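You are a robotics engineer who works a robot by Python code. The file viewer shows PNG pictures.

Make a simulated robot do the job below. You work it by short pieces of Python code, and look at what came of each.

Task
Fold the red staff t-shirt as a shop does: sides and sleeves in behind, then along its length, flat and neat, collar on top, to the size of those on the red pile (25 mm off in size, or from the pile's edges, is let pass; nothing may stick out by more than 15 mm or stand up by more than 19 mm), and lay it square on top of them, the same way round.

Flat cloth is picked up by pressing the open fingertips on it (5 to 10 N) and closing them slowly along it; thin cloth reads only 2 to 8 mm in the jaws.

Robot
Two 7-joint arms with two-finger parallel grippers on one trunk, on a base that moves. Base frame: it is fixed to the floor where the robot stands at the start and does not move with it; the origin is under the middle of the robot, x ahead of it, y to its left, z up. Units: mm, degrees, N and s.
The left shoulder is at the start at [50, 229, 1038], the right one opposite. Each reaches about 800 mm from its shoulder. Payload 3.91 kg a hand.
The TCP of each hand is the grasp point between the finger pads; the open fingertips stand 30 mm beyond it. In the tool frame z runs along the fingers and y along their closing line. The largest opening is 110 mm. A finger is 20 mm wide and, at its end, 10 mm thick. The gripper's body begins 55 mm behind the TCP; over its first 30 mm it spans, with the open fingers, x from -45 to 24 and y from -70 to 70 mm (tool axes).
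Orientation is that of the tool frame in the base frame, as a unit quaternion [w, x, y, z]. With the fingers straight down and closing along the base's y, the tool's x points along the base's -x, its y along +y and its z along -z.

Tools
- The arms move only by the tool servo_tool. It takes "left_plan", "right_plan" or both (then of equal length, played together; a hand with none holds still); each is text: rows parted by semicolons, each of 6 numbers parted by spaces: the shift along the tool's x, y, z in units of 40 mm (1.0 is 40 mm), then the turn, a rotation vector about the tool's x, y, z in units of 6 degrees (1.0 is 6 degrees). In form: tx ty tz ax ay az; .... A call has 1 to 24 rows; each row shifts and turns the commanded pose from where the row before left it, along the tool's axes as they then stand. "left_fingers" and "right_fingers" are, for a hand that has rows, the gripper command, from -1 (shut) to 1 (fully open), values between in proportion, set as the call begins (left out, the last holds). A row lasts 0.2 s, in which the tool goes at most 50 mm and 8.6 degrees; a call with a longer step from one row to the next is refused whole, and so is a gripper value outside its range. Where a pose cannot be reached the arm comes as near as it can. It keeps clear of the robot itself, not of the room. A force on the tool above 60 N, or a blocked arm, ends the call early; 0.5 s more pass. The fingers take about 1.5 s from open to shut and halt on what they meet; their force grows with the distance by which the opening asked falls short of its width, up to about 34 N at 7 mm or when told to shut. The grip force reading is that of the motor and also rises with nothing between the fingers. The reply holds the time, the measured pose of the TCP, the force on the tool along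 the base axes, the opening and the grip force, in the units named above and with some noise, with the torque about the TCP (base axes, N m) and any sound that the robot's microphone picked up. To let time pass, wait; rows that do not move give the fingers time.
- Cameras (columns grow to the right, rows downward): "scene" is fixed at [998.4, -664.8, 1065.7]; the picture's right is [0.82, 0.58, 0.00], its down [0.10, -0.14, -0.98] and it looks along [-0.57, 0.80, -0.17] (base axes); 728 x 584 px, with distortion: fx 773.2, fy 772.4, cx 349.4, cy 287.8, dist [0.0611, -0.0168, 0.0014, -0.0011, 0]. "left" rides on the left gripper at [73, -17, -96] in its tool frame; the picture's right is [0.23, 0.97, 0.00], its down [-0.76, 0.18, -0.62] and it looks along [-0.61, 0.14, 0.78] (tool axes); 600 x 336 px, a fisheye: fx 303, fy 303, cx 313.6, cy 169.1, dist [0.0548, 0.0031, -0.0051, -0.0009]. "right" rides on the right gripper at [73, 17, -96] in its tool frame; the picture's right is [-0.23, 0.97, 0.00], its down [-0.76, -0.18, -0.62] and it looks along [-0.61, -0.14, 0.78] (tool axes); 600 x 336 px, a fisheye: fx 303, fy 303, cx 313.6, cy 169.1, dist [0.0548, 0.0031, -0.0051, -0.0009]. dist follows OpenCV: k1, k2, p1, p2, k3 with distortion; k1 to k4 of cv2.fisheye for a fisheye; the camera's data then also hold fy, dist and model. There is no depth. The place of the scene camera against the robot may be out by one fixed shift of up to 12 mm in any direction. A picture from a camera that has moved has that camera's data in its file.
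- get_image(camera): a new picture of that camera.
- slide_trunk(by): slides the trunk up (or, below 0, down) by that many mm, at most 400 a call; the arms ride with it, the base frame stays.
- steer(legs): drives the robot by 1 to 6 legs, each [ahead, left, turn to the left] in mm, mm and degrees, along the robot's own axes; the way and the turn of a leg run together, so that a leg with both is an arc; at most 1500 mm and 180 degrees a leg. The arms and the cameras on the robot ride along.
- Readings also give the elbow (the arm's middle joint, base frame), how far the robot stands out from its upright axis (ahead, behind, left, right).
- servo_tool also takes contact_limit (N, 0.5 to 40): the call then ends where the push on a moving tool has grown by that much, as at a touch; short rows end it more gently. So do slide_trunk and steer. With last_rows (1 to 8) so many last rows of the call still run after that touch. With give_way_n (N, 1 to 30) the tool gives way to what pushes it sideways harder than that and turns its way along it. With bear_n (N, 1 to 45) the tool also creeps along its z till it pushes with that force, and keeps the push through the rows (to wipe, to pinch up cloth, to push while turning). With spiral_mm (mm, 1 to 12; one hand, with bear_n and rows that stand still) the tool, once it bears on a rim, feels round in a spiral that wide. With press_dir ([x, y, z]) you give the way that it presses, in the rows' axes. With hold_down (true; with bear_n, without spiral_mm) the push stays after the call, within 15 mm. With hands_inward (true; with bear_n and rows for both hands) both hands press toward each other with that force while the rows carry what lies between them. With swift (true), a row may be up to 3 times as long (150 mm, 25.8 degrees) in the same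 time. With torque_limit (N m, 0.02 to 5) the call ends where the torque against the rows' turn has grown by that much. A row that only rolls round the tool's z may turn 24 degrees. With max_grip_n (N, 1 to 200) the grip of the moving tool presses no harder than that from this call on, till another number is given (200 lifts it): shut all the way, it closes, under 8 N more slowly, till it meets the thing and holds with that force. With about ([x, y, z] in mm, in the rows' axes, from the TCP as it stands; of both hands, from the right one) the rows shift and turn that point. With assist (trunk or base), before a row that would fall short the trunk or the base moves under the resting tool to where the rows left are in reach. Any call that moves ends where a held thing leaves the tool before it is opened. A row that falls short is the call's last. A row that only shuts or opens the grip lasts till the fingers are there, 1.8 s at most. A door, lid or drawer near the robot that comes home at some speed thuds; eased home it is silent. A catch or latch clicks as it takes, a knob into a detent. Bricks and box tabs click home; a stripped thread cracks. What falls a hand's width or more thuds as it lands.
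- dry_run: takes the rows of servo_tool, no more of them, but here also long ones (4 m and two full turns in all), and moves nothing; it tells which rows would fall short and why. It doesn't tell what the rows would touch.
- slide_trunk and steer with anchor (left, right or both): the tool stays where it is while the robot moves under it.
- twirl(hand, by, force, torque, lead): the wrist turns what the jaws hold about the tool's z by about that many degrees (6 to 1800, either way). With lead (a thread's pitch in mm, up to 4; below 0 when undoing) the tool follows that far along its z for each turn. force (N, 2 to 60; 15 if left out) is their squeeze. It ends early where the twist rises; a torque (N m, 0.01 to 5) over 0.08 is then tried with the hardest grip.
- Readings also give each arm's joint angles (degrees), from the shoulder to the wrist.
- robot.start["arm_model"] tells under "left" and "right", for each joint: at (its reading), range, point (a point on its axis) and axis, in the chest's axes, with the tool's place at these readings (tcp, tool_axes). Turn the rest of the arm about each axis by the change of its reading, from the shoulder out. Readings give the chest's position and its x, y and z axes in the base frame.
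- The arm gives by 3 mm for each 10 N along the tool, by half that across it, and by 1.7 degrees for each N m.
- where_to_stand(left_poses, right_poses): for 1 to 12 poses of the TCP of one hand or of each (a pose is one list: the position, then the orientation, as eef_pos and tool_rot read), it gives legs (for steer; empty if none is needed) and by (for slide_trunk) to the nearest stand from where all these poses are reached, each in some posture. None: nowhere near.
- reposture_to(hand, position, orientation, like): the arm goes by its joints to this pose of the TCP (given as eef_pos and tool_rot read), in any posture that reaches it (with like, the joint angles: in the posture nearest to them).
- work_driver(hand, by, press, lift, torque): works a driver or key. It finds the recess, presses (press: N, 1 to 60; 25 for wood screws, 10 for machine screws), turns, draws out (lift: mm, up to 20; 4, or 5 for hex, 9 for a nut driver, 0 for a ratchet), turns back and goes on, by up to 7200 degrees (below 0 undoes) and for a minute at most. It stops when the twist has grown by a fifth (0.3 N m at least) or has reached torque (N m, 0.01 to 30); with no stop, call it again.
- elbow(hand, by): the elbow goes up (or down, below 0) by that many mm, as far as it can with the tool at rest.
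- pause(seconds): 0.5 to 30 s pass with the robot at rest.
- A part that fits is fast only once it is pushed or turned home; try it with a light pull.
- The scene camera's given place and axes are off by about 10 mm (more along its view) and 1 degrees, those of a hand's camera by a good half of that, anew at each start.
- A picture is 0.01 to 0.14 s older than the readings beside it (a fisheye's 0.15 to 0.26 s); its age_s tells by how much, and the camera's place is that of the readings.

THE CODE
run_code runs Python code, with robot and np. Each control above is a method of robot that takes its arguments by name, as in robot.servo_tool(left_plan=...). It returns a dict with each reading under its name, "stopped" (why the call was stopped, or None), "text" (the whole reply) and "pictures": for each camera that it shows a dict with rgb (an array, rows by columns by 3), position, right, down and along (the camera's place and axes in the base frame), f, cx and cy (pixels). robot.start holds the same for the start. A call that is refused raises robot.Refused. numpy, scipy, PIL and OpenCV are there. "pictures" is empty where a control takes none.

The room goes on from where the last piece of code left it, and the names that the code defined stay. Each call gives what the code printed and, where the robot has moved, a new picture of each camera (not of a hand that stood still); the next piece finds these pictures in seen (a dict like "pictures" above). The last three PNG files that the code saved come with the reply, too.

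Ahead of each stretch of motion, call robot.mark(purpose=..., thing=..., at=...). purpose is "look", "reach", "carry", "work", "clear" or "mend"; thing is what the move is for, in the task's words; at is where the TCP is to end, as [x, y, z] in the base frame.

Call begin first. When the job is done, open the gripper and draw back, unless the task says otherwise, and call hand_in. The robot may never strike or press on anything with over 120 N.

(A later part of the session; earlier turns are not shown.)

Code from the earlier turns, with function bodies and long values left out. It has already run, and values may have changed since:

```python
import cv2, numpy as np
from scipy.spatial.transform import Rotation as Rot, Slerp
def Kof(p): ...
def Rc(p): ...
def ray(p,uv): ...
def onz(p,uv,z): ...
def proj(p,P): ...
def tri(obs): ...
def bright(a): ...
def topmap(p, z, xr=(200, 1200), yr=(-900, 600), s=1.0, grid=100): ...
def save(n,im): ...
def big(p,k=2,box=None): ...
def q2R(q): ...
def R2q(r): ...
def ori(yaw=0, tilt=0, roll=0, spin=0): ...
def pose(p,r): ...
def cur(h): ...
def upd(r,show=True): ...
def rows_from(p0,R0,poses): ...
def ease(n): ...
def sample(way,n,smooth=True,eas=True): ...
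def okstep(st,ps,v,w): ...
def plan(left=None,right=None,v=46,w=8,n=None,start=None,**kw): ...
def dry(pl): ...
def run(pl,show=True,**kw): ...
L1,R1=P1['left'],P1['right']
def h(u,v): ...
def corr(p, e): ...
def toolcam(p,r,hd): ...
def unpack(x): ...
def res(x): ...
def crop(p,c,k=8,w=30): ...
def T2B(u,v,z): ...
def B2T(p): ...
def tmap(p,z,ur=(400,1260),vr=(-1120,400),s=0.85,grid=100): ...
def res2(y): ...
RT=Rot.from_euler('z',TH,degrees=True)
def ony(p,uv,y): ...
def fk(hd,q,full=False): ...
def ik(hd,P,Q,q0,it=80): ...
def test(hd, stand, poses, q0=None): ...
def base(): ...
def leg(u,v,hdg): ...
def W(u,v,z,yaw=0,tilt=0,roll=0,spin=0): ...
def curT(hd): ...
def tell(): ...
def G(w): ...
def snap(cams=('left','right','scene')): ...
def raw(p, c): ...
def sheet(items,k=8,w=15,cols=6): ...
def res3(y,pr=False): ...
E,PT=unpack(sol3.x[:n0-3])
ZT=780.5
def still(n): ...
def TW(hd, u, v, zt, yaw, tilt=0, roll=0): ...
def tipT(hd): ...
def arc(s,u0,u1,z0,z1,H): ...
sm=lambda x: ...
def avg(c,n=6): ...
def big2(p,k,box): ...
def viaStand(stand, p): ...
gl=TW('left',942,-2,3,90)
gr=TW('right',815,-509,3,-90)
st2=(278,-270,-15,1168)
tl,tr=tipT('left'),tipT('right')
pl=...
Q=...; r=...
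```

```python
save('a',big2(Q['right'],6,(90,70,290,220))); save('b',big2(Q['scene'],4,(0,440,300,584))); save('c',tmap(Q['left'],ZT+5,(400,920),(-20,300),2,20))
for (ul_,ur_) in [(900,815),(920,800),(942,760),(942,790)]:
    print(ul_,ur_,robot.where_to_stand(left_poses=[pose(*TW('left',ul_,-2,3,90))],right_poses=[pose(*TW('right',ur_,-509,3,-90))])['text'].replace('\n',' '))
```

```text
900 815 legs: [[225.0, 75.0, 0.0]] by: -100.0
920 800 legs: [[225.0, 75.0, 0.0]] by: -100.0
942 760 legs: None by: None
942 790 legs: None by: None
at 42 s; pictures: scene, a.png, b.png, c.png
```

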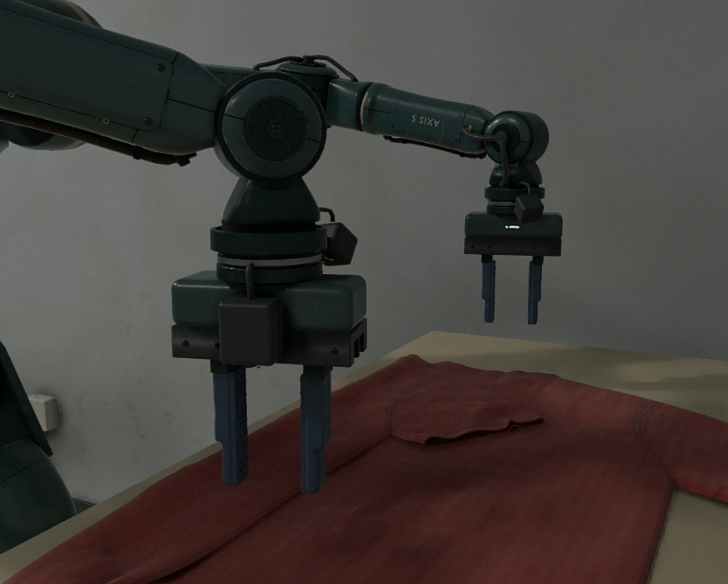

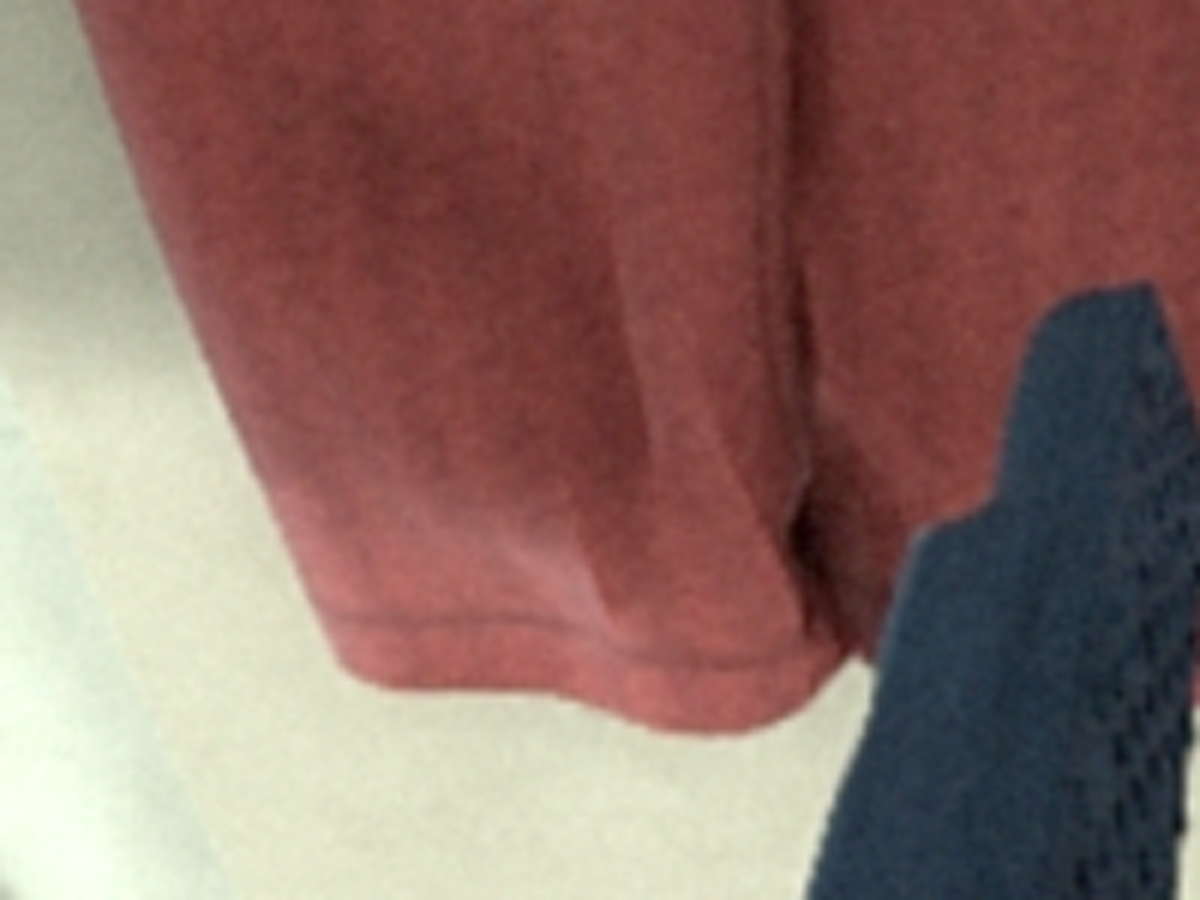

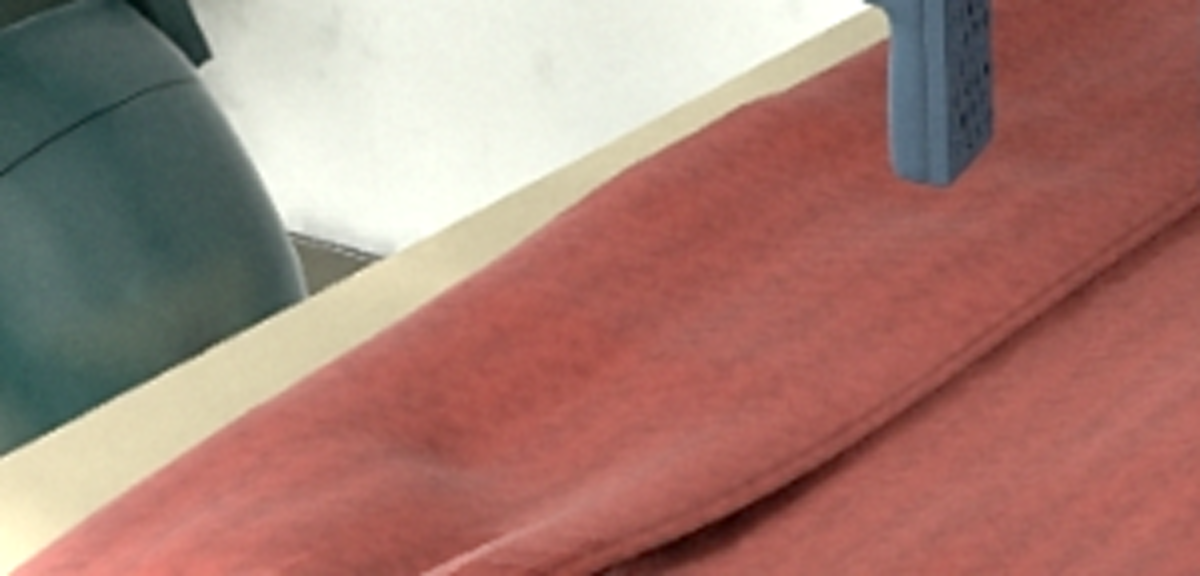

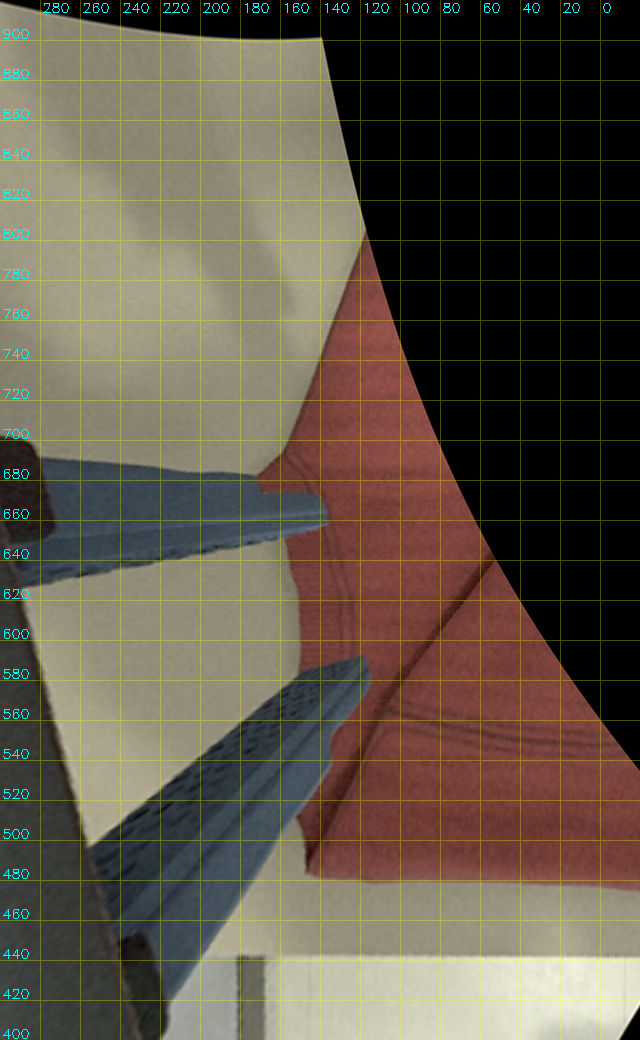

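```python
lg=leg(278,-270,-15); print(lg)
r=upd(robot.steer(legs=[lg])); tell(); print(tipT('left'),tipT('right'))
Q={c:avg(c,2) for c in('left','right','scene')}
save('a',np.hstack([tmap(Q['left'],ZT+3,(780,1020),(-100,140),3,20),tmap(Q['right'],ZT+3,(660,900),(-620,-380),3,20)]))
```

```text
[197.4, 84.9, -15.43]
t 43.5 stopped None base [310.2, -231.8, -8.0] chest [310.1, -232.9, 1168.4]
  left [933.1, 112.0, 889.1] [0.001, 0.748, -0.664, -0.002] F [0.2, 0.0, 0.3] w 39.5 g 0.0 J [85.0, 46.6, -100.2, 53.2, -84.5, 77.2, -68.9]
  right [868.7, -406.6, 892.8] [-0.003, 0.661, 0.75, -0.004] F [0.1, 0.0, 0.3] w 40.7 g 0.0 J [90.3, 12.7, -109.6, 58.1, -78.9, 74.2, -61.6]
left uvz [939.8   4.4 889.1] z-axis [-0.004, 0.002, -1.0] yaw 90.2 elbow [ 659.9   90.1 1145. ]
right uvz [ 816.4 -503.4  892.8] z-axis [-0.01, -0.001, -1.0] yaw -89.4 elbow [ 556.  -626.7 1162.9]
base [ 281.6 -265.8  -14.6]
[939.7   4.5  79.6] [ 816.1 -503.4   80.8]
at 44 s; pictures: scene, right, left, a.png
```

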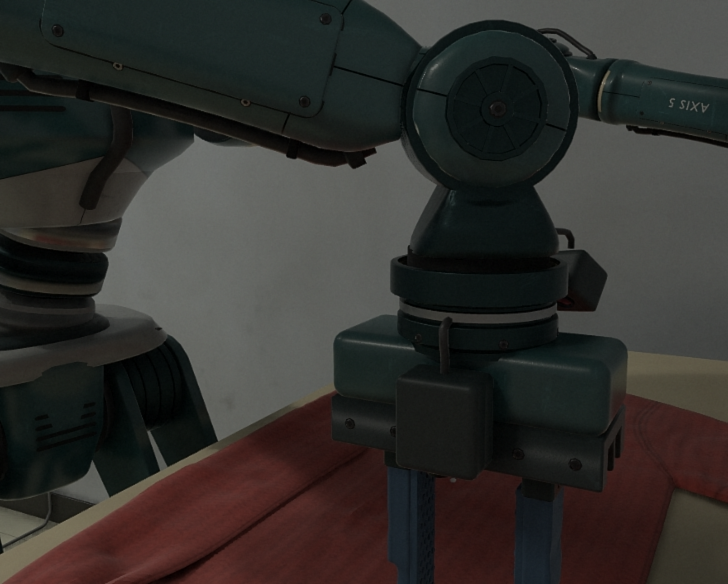

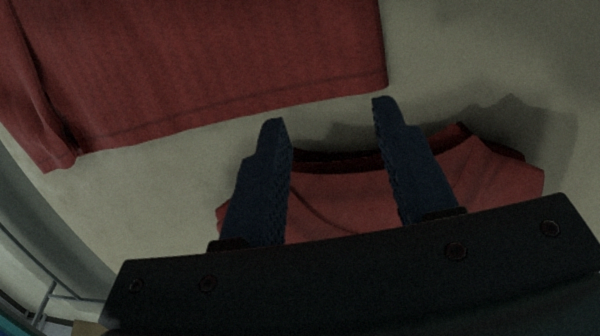

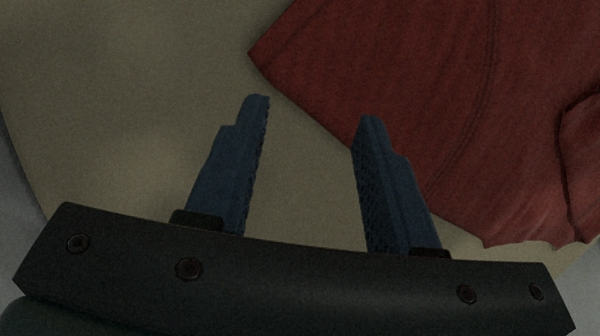

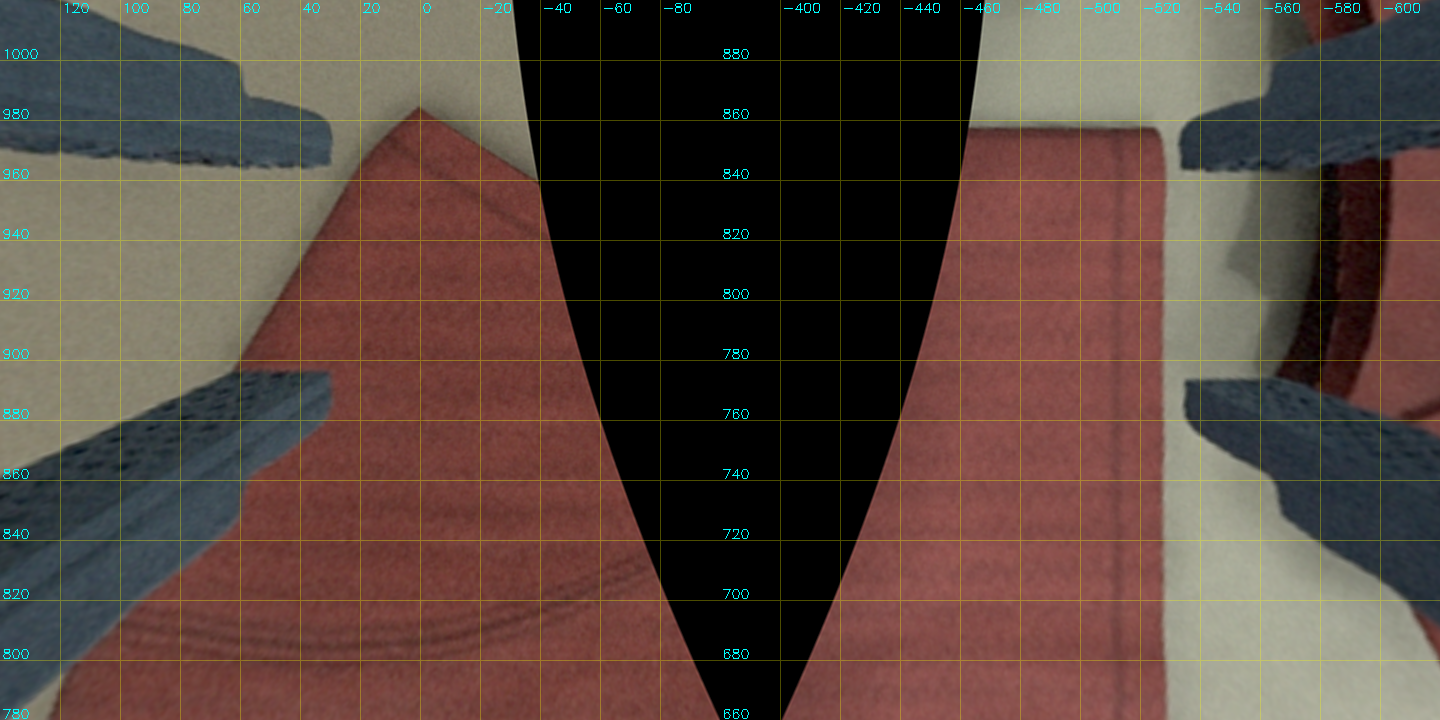

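```python
pl=plan(left=[TW('left',943,-2,9,90)],right=[TW('right',825,-513,9,-90)],v=25)
r=dry(pl)
if 'fall short' not in r['text']:
    robot.mark(purpose='reach',thing='far sleeve tip and hem corner of the red t-shirt',at=pl['left'][1][-1][0].tolist())
    r=run(pl)
    r=upd(robot.servo_tool(left_plan=still(6),right_plan=still(6),bear_n=6)); print(tipT('left'),tipT('right'))
    if min(r['left_contact_force'][2],r['right_contact_force'][2])>4:
        robot.mark(purpose='work',thing='pinch the far sleeve tip and hem corner',at=r['left_eef_pos'])
        r=upd(robot.servo_tool(left_plan=still(8),right_plan=still(8),bear_n=6,left_fingers=-1,right_fingers=-1,max_grip_n=7.5)); print(tipT('left'),tipT('right'))
    Q=snap()
    save('a',np.hstack([tmap(Q['left'],ZT+4,(620,1020),(-100,140),2,20),tmap(Q['right'],ZT+4,(500,900),(-620,-380),2,20)]))
```

```text
every row is in reach
t 44.7 stopped None base [310.7, -231.6, -8.0] chest [310.4, -232.8, 1168.4]
  left [937.4, 105.7, 818.4] [0.001, 0.748, -0.664, -0.002] F [0.0, -0.3, 0.6] w 39.5 g 0.1 J [76.7, 40.7, -99.6, 43.6, -83.7, 70.3, -72.5]
  right [878.4, -414.9, 820.6] [-0.003, 0.665, 0.747, -0.001] F [0.2, 0.0, 0.2] w 40.7 g 0.0 J [81.7, 8.8, -110.4, 46.7, -80.6, 68.8, -67.1]
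t 46.1 stopped None base [310.7, -231.6, -8.0] chest [309.4, -232.8, 1168.7]
  left [937.4, 105.9, 810.8] [-0.001, 0.748, -0.664, 0.0] F [-0.5, 0.7, 5.9] w 39.5 g 0.1 J [75.7, 39.9, -99.4, 42.1, -83.6, 69.4, -73.2]
  right [878.5, -415.4, 813.3] [-0.002, 0.665, 0.747, 0.0] F [0.0, 0.0, 6.0] w 40.7 g 0.1 J [80.7, 8.1, -110.4, 45.1, -80.8, 68.3, -67.8]
[943.4  -2.1   1.3] [ 825.1 -513.2    1.3]
t 50.5 stopped None base [310.7, -231.6, -8.0] chest [309.6, -232.8, 1168.5]
  left [937.5, 105.8, 810.8] [-0.002, 0.747, -0.665, 0.002] F [-0.2, -0.5, 5.4] w 4.9 g 7.5 J [75.7, 40.1, -99.3, 42.5, -83.7, 69.2, -73.2]
  right [878.3, -415.0, 813.4] [0.002, 0.665, 0.747, 0.002] F [0.6, 0.7, 5.5] w 4.9 g 9.3 J [80.9, 8.4, -110.6, 46.2, -81.3, 67.8, -66.9]
[943.6  -2.2   1.3] [ 825.2 -512.8    1.4]
at 51 s; pictures: scene, right, left, a.png
```

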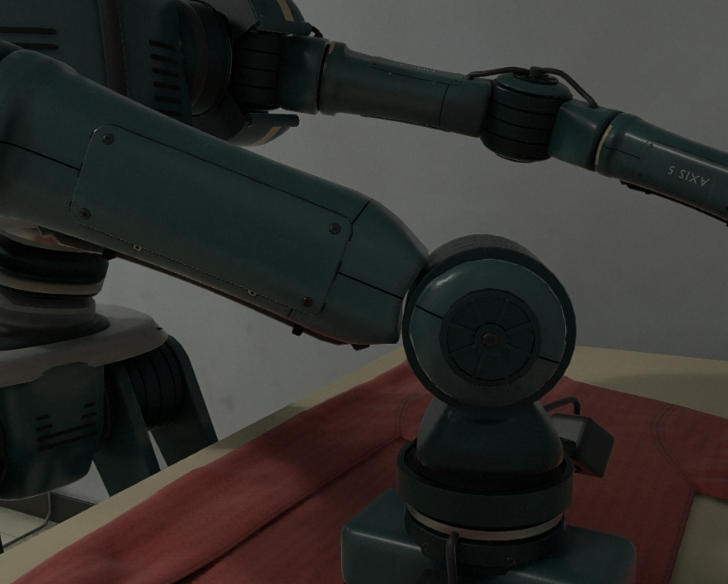

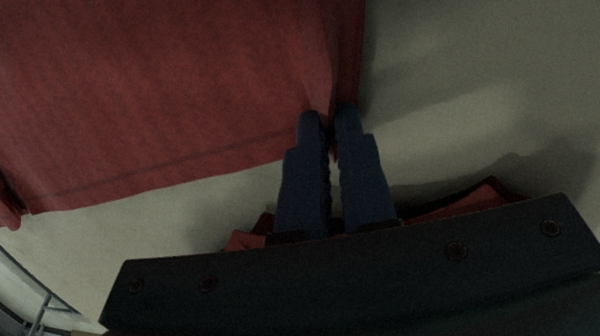

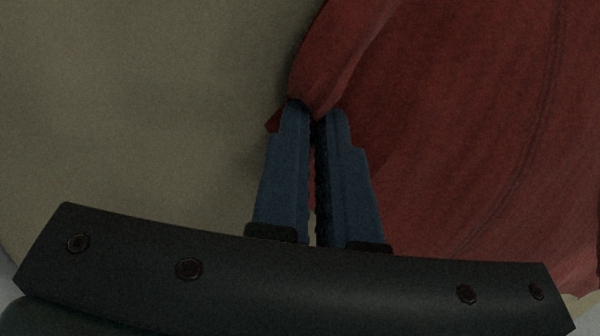

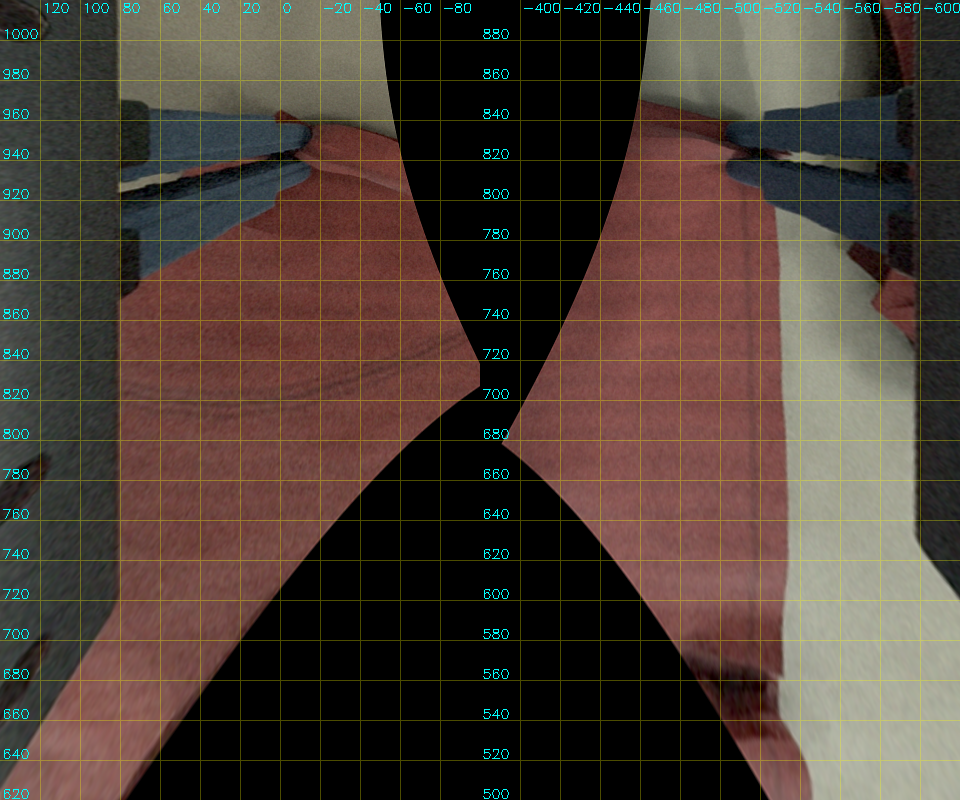

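```python
save('a',tmap(Q['scene'],ZT+5,(400,950),(-550,250),1.6,50))
```

```text
at 51 s; pictures: a.png
```

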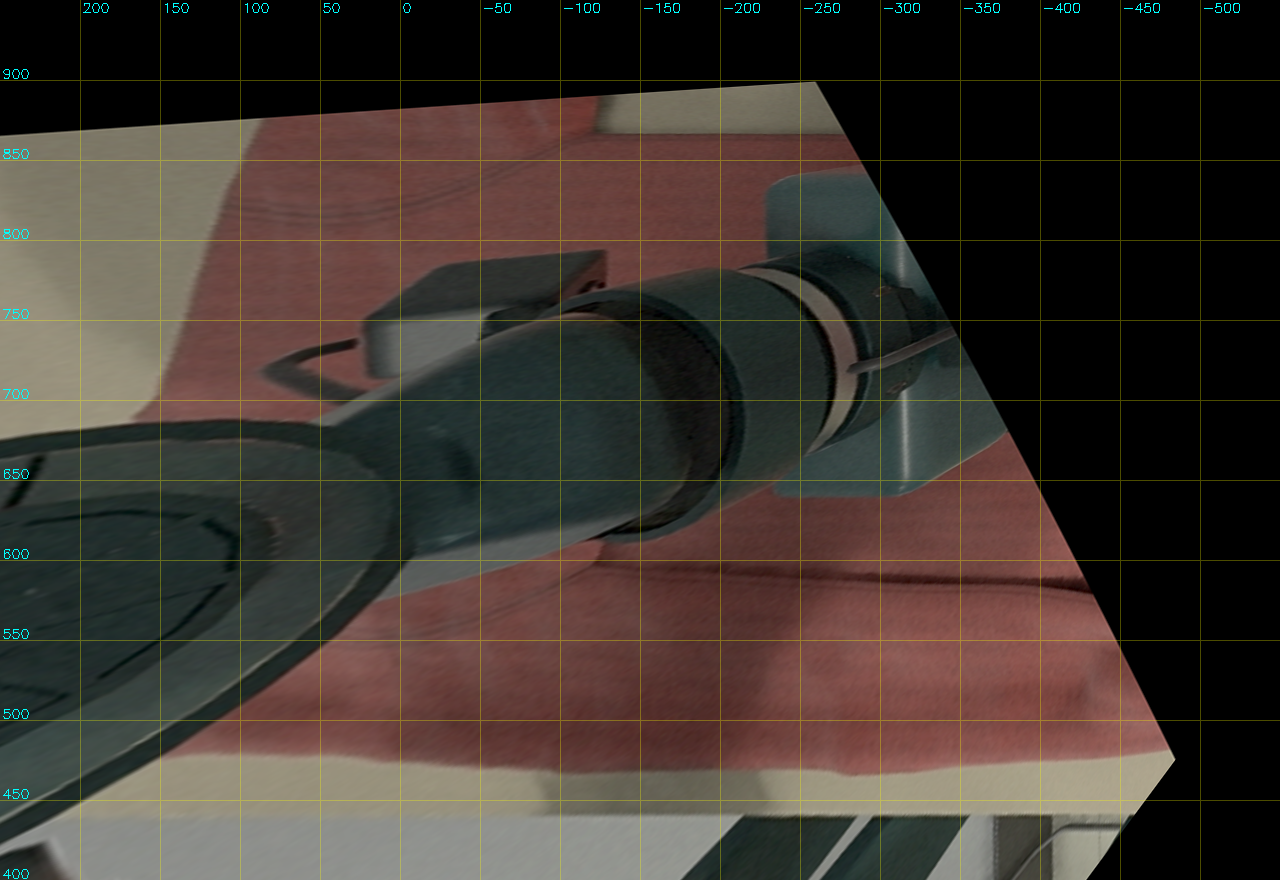

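```python
n=22; s=ease(n)
ul,zl=arc(s,943.6,572,2,18,150); ur,zr=arc(s,825.2,683,2,16,48)
rl=np.interp(s,[0,0.3,0.6,1],[0,-8,-15,-2]); rr=30*sm(s*1.2-0.2)
PL=[TW('left',ul[i],-2,zl[i],90,0,rl[i]) for i in range(n)]
PR=[TW('right',ur[i],-513,zr[i],-90,0,rr[i]) for i in range(n)]
pl={'left':(cur('left'),PL),'right':(cur('right'),PR)}
r=dry(pl)
if 'fall short' not in r['text']:
    robot.mark(purpose='work',thing='fold the far side and sleeve of the red t-shirt in',at=PL[-1][0].tolist())
    r=run(pl); tell(); print(tipT('left'),tipT('right'))
    Q=snap()
    save('a',tmap(Q['scene'],ZT+5,(400,950),(-550,250),1.6,50))
    save('b',np.hstack([tmap(Q['left'],ZT+6,(440,840),(-80,200),2,20),tmap(Q['right'],ZT+6,(440,840),(-620,-380),2,20)]))
```

```text
left hand would fall short: row 16, 17, 18 (row 16: joint 4 at its end (1 is at the shoulder); short by 18.0 mm and 1.0 degrees; another posture of the arm reaches the last pose; with assist the robot looks for a place from which the rows are in reach)
at 54 s; pictures: scene
```

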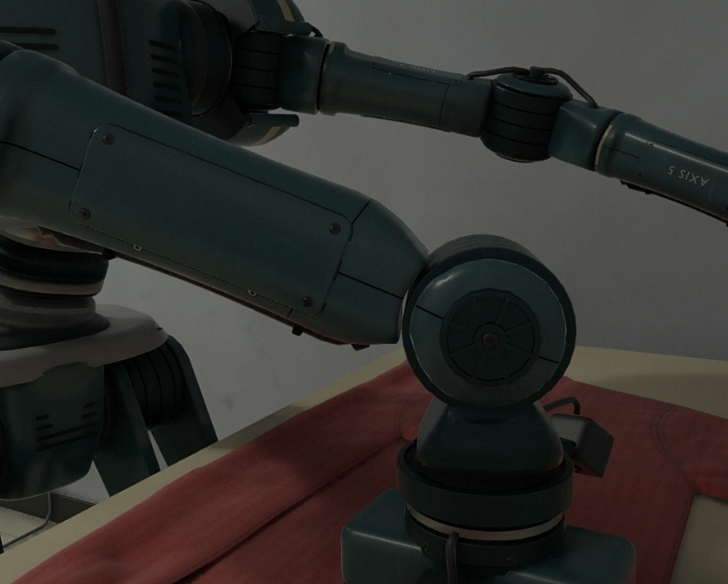

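```python
rl=np.interp(s,[0,0.3,0.55,0.75,1],[0,-6,-5,2,0])
PL=[TW('left',ul[i],-2,zl[i],90,0,rl[i]) for i in range(n)]
pl={'left':(cur('left'),PL),'right':(cur('right'),PR)}
r=dry(pl)
if 'fall short' not in r['text']:
    robot.mark(purpose='work',thing='fold the far side and sleeve of the red t-shirt in',at=PL[-1][0].tolist())
    r=run(pl); tell(); print(tipT('left'),tipT('right'))
    Q=snap()
    save('a',tmap(Q['scene'],ZT+5,(400,950),(-550,250),1.6,50))
    save('b',np.hstack([tmap(Q['left'],ZT+6,(440,840),(-80,200),2,20),tmap(Q['right'],ZT+6,(440,840),(-620,-380),2,20)]))
```

```text
every row is in reach
t 58.6 stopped None base [310.7, -231.6, -8.0] chest [310.2, -232.8, 1168.3]
  left [568.1, 64.7, 825.2] [0.003, 0.744, -0.668, -0.004] F [0.6, -0.7, 1.2] w 4.9 g 7.3 J [70.3, 92.2, -112.7, 139.8, -123.9, 63.9, -20.2]
  right [721.9, -433.2, 821.9] [0.171, 0.643, 0.722, 0.191] F [-0.5, 0.2, 1.3] w 4.9 g 8.9 J [85.1, 41.1, -121.8, 117.3, -145.6, 54.7, -3.2]
left uvz [571.8  -0.8 825.2] z-axis [-0.01, 0.002, -1.0] yaw 89.6 elbow [ 469.8  241.7 1159. ]
right uvz [ 667.6 -513.   821.9] z-axis [0.495, -0.001, -0.869] yaw -90.0 elbow [ 459.8 -746.5 1137. ]
base [ 282.1 -265.6  -14.6]
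[571.5  -0.7  15.7] [ 682.4 -513.    13.8]
at 59 s; pictures: scene, right, left, a.png, b.png
```

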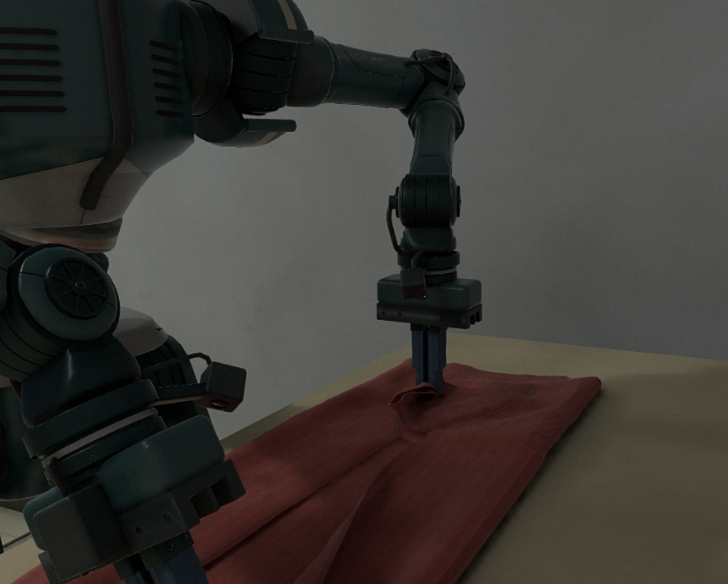

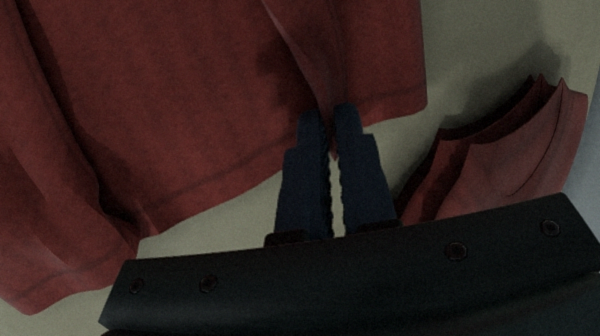

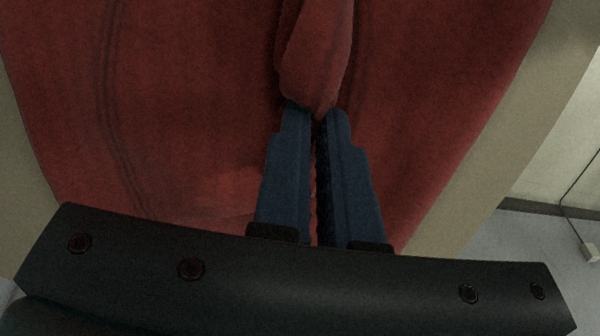

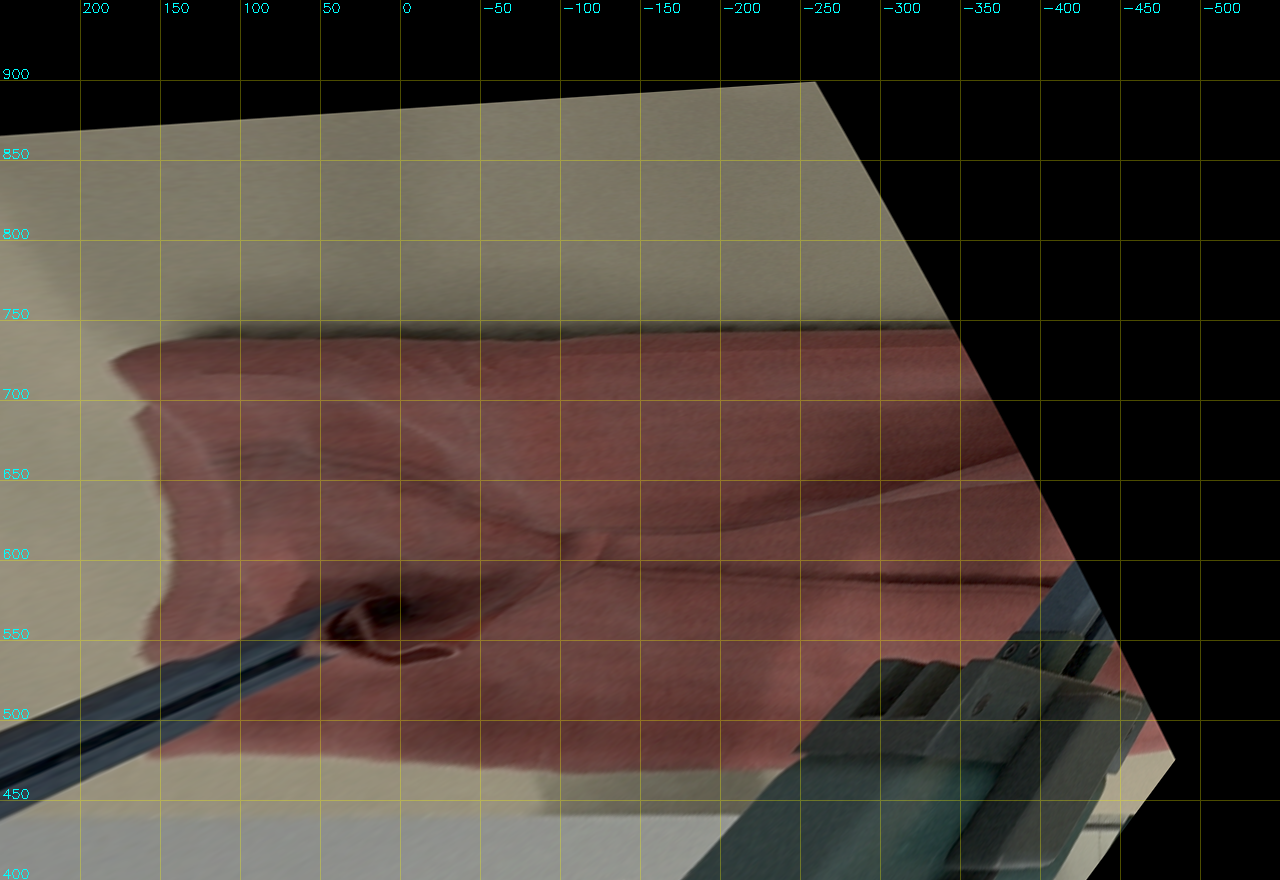

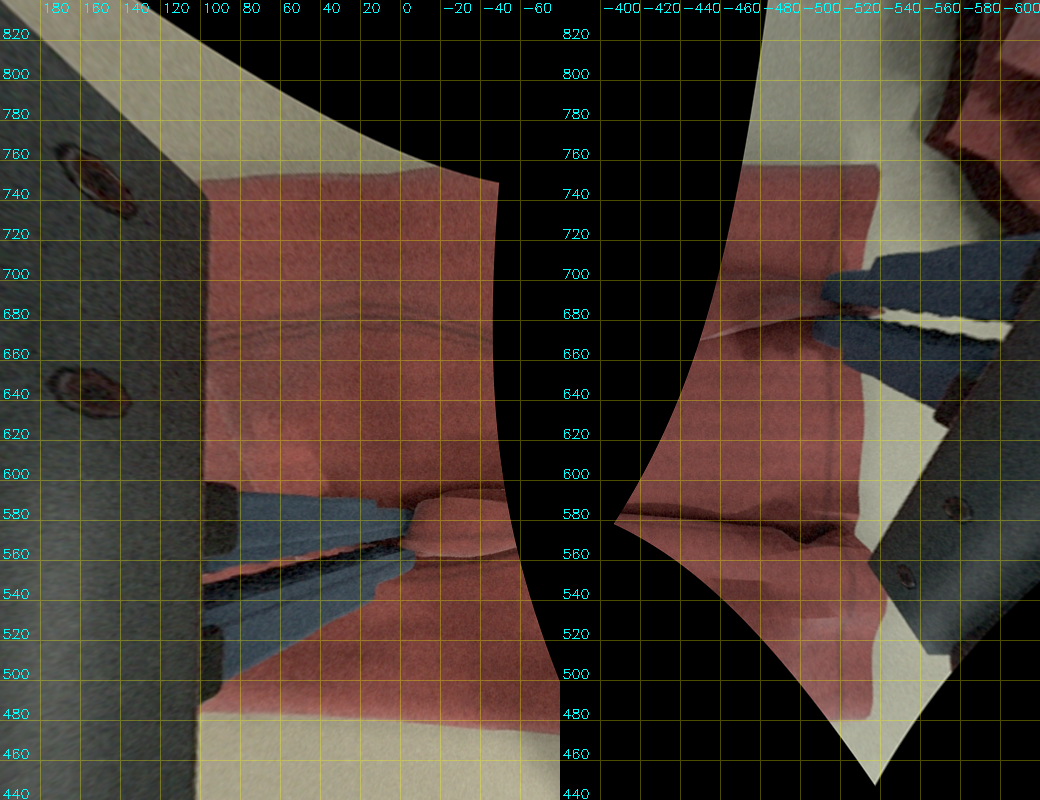

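```python
pl=plan(left=[TW('left',610,-2,70,90,0,0),TW('left',665,-2,112,90,0,-3),TW('left',630,-2,70,90,0,-3),TW('left',601,-2,18,90,0,-3)],
        right=[TW('right',693,-513,28,-90,0,28),TW('right',712,-513,42,-90,0,26),TW('right',701,-513,30,-90,0,28),TW('right',692,-513,15,-90,0,30)],v=25)
r=dry(pl)
if 'fall short' not in r['text']:
    robot.mark(purpose='work',thing='set the far fold of the red t-shirt to the width of the pile',at=pl['left'][1][-1][0].tolist())
    r=run(pl); print(tipT('left'),tipT('right'))
    Q=snap()
    save('a',tmap(Q['scene'],ZT+5,(400,950),(-550,250),1.6,50))
    save('b',np.hstack([tmap(Q['left'],ZT+10,(440,840),(-80,200),2,20),tmap(Q['right'],ZT+10,(440,840),(-620,-380),2,20)]))
    save('c',tmap(corr(R1,E['right']),825,(620,1060),(-1000,-480),2,50))
```

```text
every row is in reach
t 62.3 stopped None base [310.7, -231.6, -8.0] chest [310.3, -232.8, 1168.3]
  left [595.0, 66.8, 828.0] [-0.022, 0.748, -0.663, 0.02] F [0.3, -0.2, 1.2] w 4.9 g 8.0 J [67.1, 91.1, -107.0, 138.0, -125.1, 62.9, -19.3]
  right [731.9, -431.8, 823.4] [0.17, 0.643, 0.721, 0.195] F [-0.2, 0.2, 1.0] w 4.9 g 8.6 J [84.8, 40.7, -120.5, 115.6, -144.4, 53.8, -4.8]
[600.5  -1.8  18.6] [ 692.6 -512.6   15.4]
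at 62 s; pictures: scene, right, left, a.png, b.png, c.png
```

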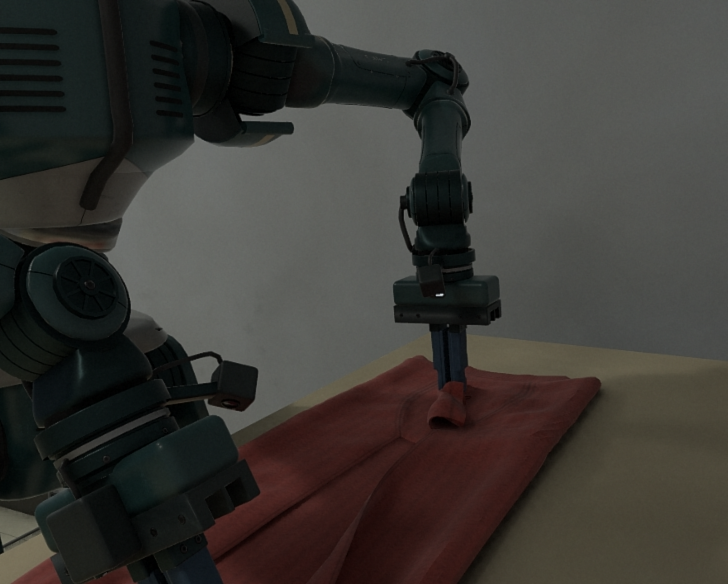

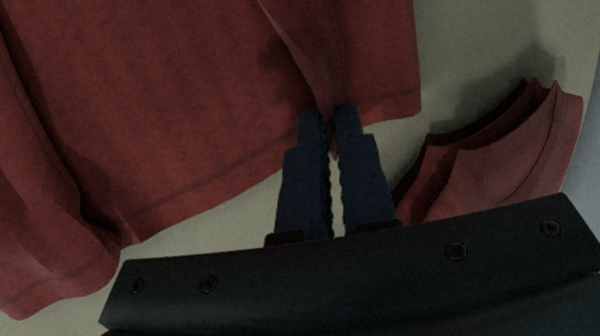

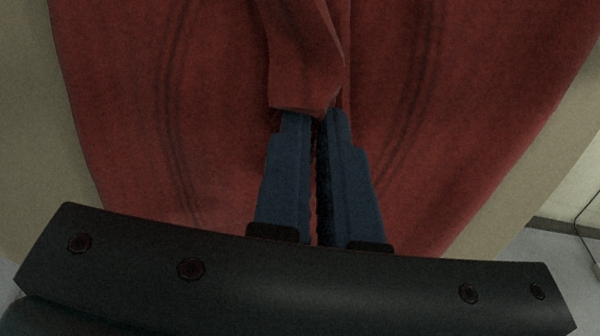

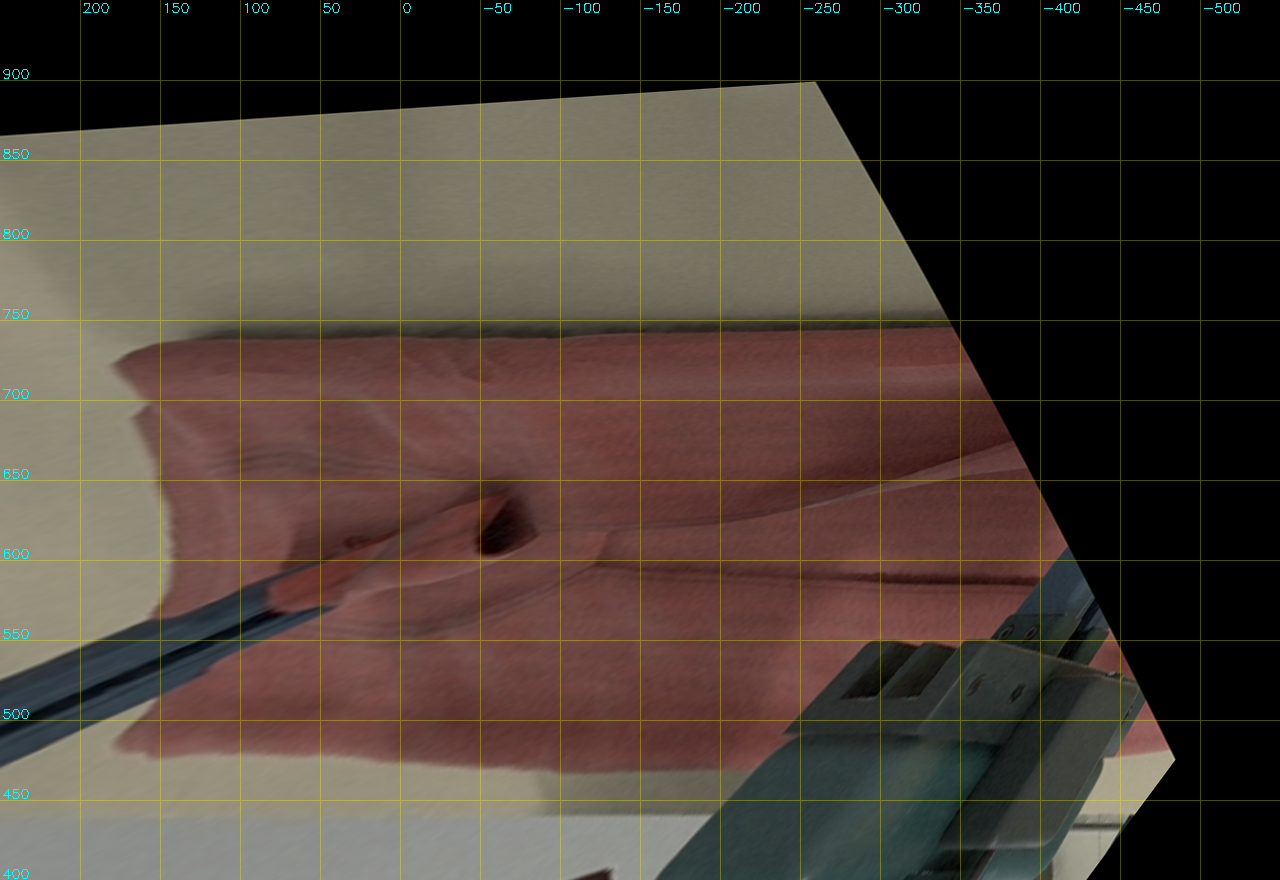

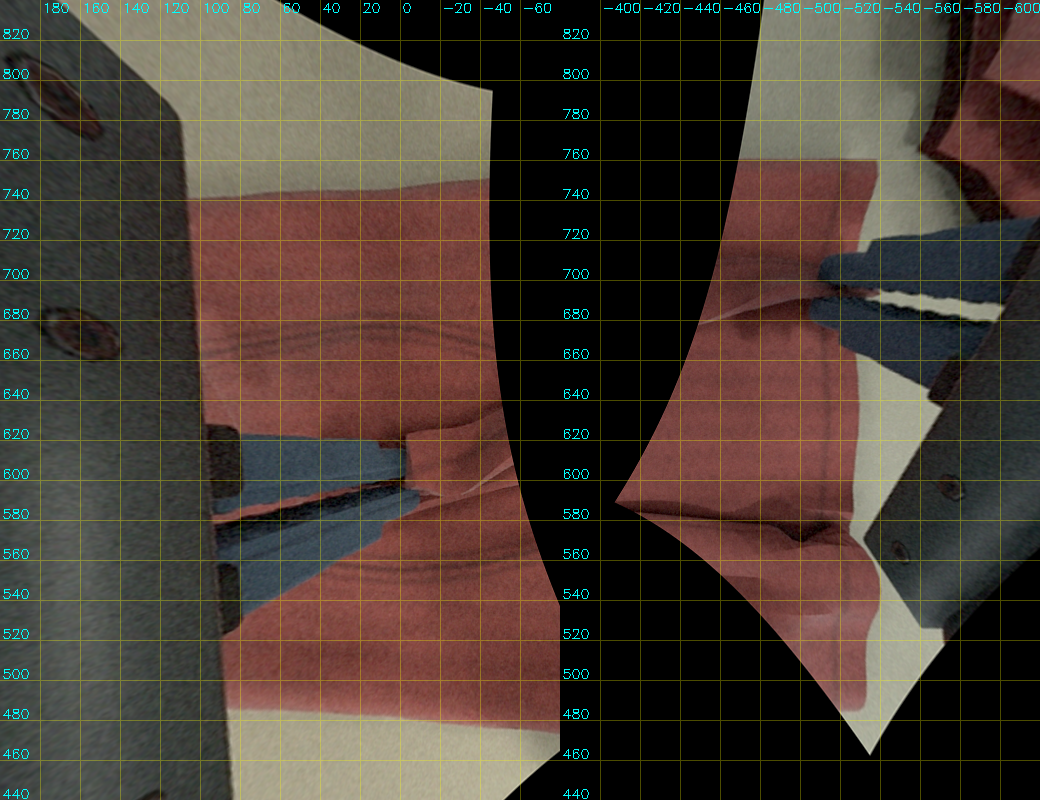

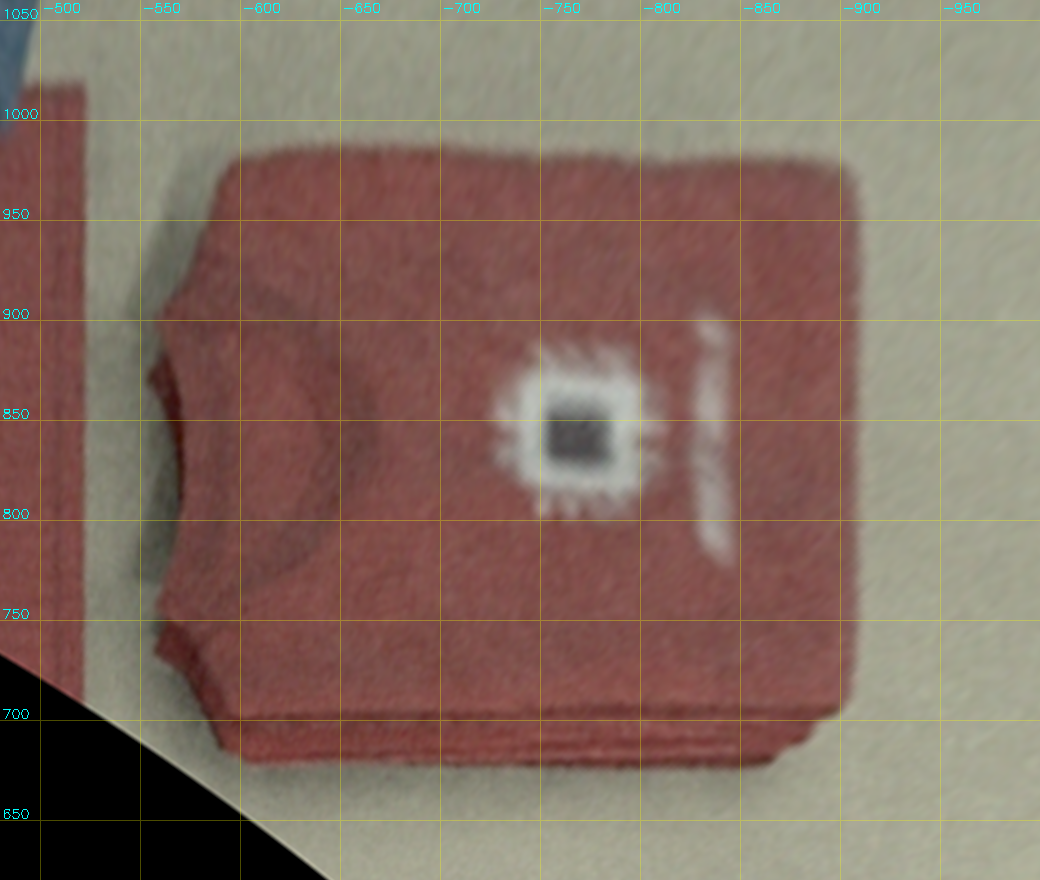

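```python
pl=plan(left=[TW('left',660,-2,110,90,0,0),TW('left',735,-2,168,90,0,-2),TW('left',800,-2,176,90,0,0)],
        right=[TW('right',715,-513,42,-90,0,25),TW('right',745,-513,60,-90,0,18),TW('right',772,-513,62,-90,0,12)],v=35)
e0={hd:pl[hd][1][-1] for hd in pl}
pl2=plan(left=[TW('left',745,-2,160,90,0,-3),TW('left',670,-2,112,90,0,-3),TW('left',622,-2,58,90,0,-2),TW('left',601,-2,18,90,0,-2)],
        right=[TW('right',748,-513,56,-90,0,18),TW('right',718,-513,44,-90,0,24),TW('right',700,-513,29,-90,0,28),TW('right',692,-513,15,-90,0,30)],v=28,start=e0)
pl={hd:(pl[hd][0],pl[hd][1]+pl2[hd][1]) for hd in pl}; print(len(pl['left'][1]))
r=dry(pl)
if 'fall short' not in r['text']:
    robot.mark(purpose='mend',thing='set the far fold of the red t-shirt to the width of the pile',at=pl['left'][1][-1][0].tolist())
    r=run(pl); print(tipT('left'),tipT('right'))
    Q=snap()
    save('a',tmap(Q['scene'],ZT+5,(400,950),(-550,250),1.6,50))
    save('b',np.hstack([tmap(Q['left'],ZT+10,(440,840),(-80,200),2,20),tmap(Q['right'],ZT+10,(440,840),(-620,-380),2,20)]))
```

```text
21
every row is in reach
t 67.1 stopped None base [310.7, -231.6, -8.0] chest [310.2, -232.8, 1168.2]
  left [596.6, 66.9, 828.0] [-0.012, 0.747, -0.664, 0.009] F [0.5, -0.2, 0.6] w 4.9 g 7.6 J [67.0, 90.3, -105.9, 136.8, -122.3, 64.0, -20.9]
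  right [730.9, -432.4, 822.4] [0.173, 0.644, 0.72, 0.194] F [0.0, 0.7, 0.9] w 4.9 g 10.0 J [87.0, 39.5, -123.5, 115.7, -144.9, 53.1, -2.1]
[601.2  -1.8  18.5] [ 691.6 -513.3   14.5]
at 68 s; pictures: scene, a.png, b.png
```

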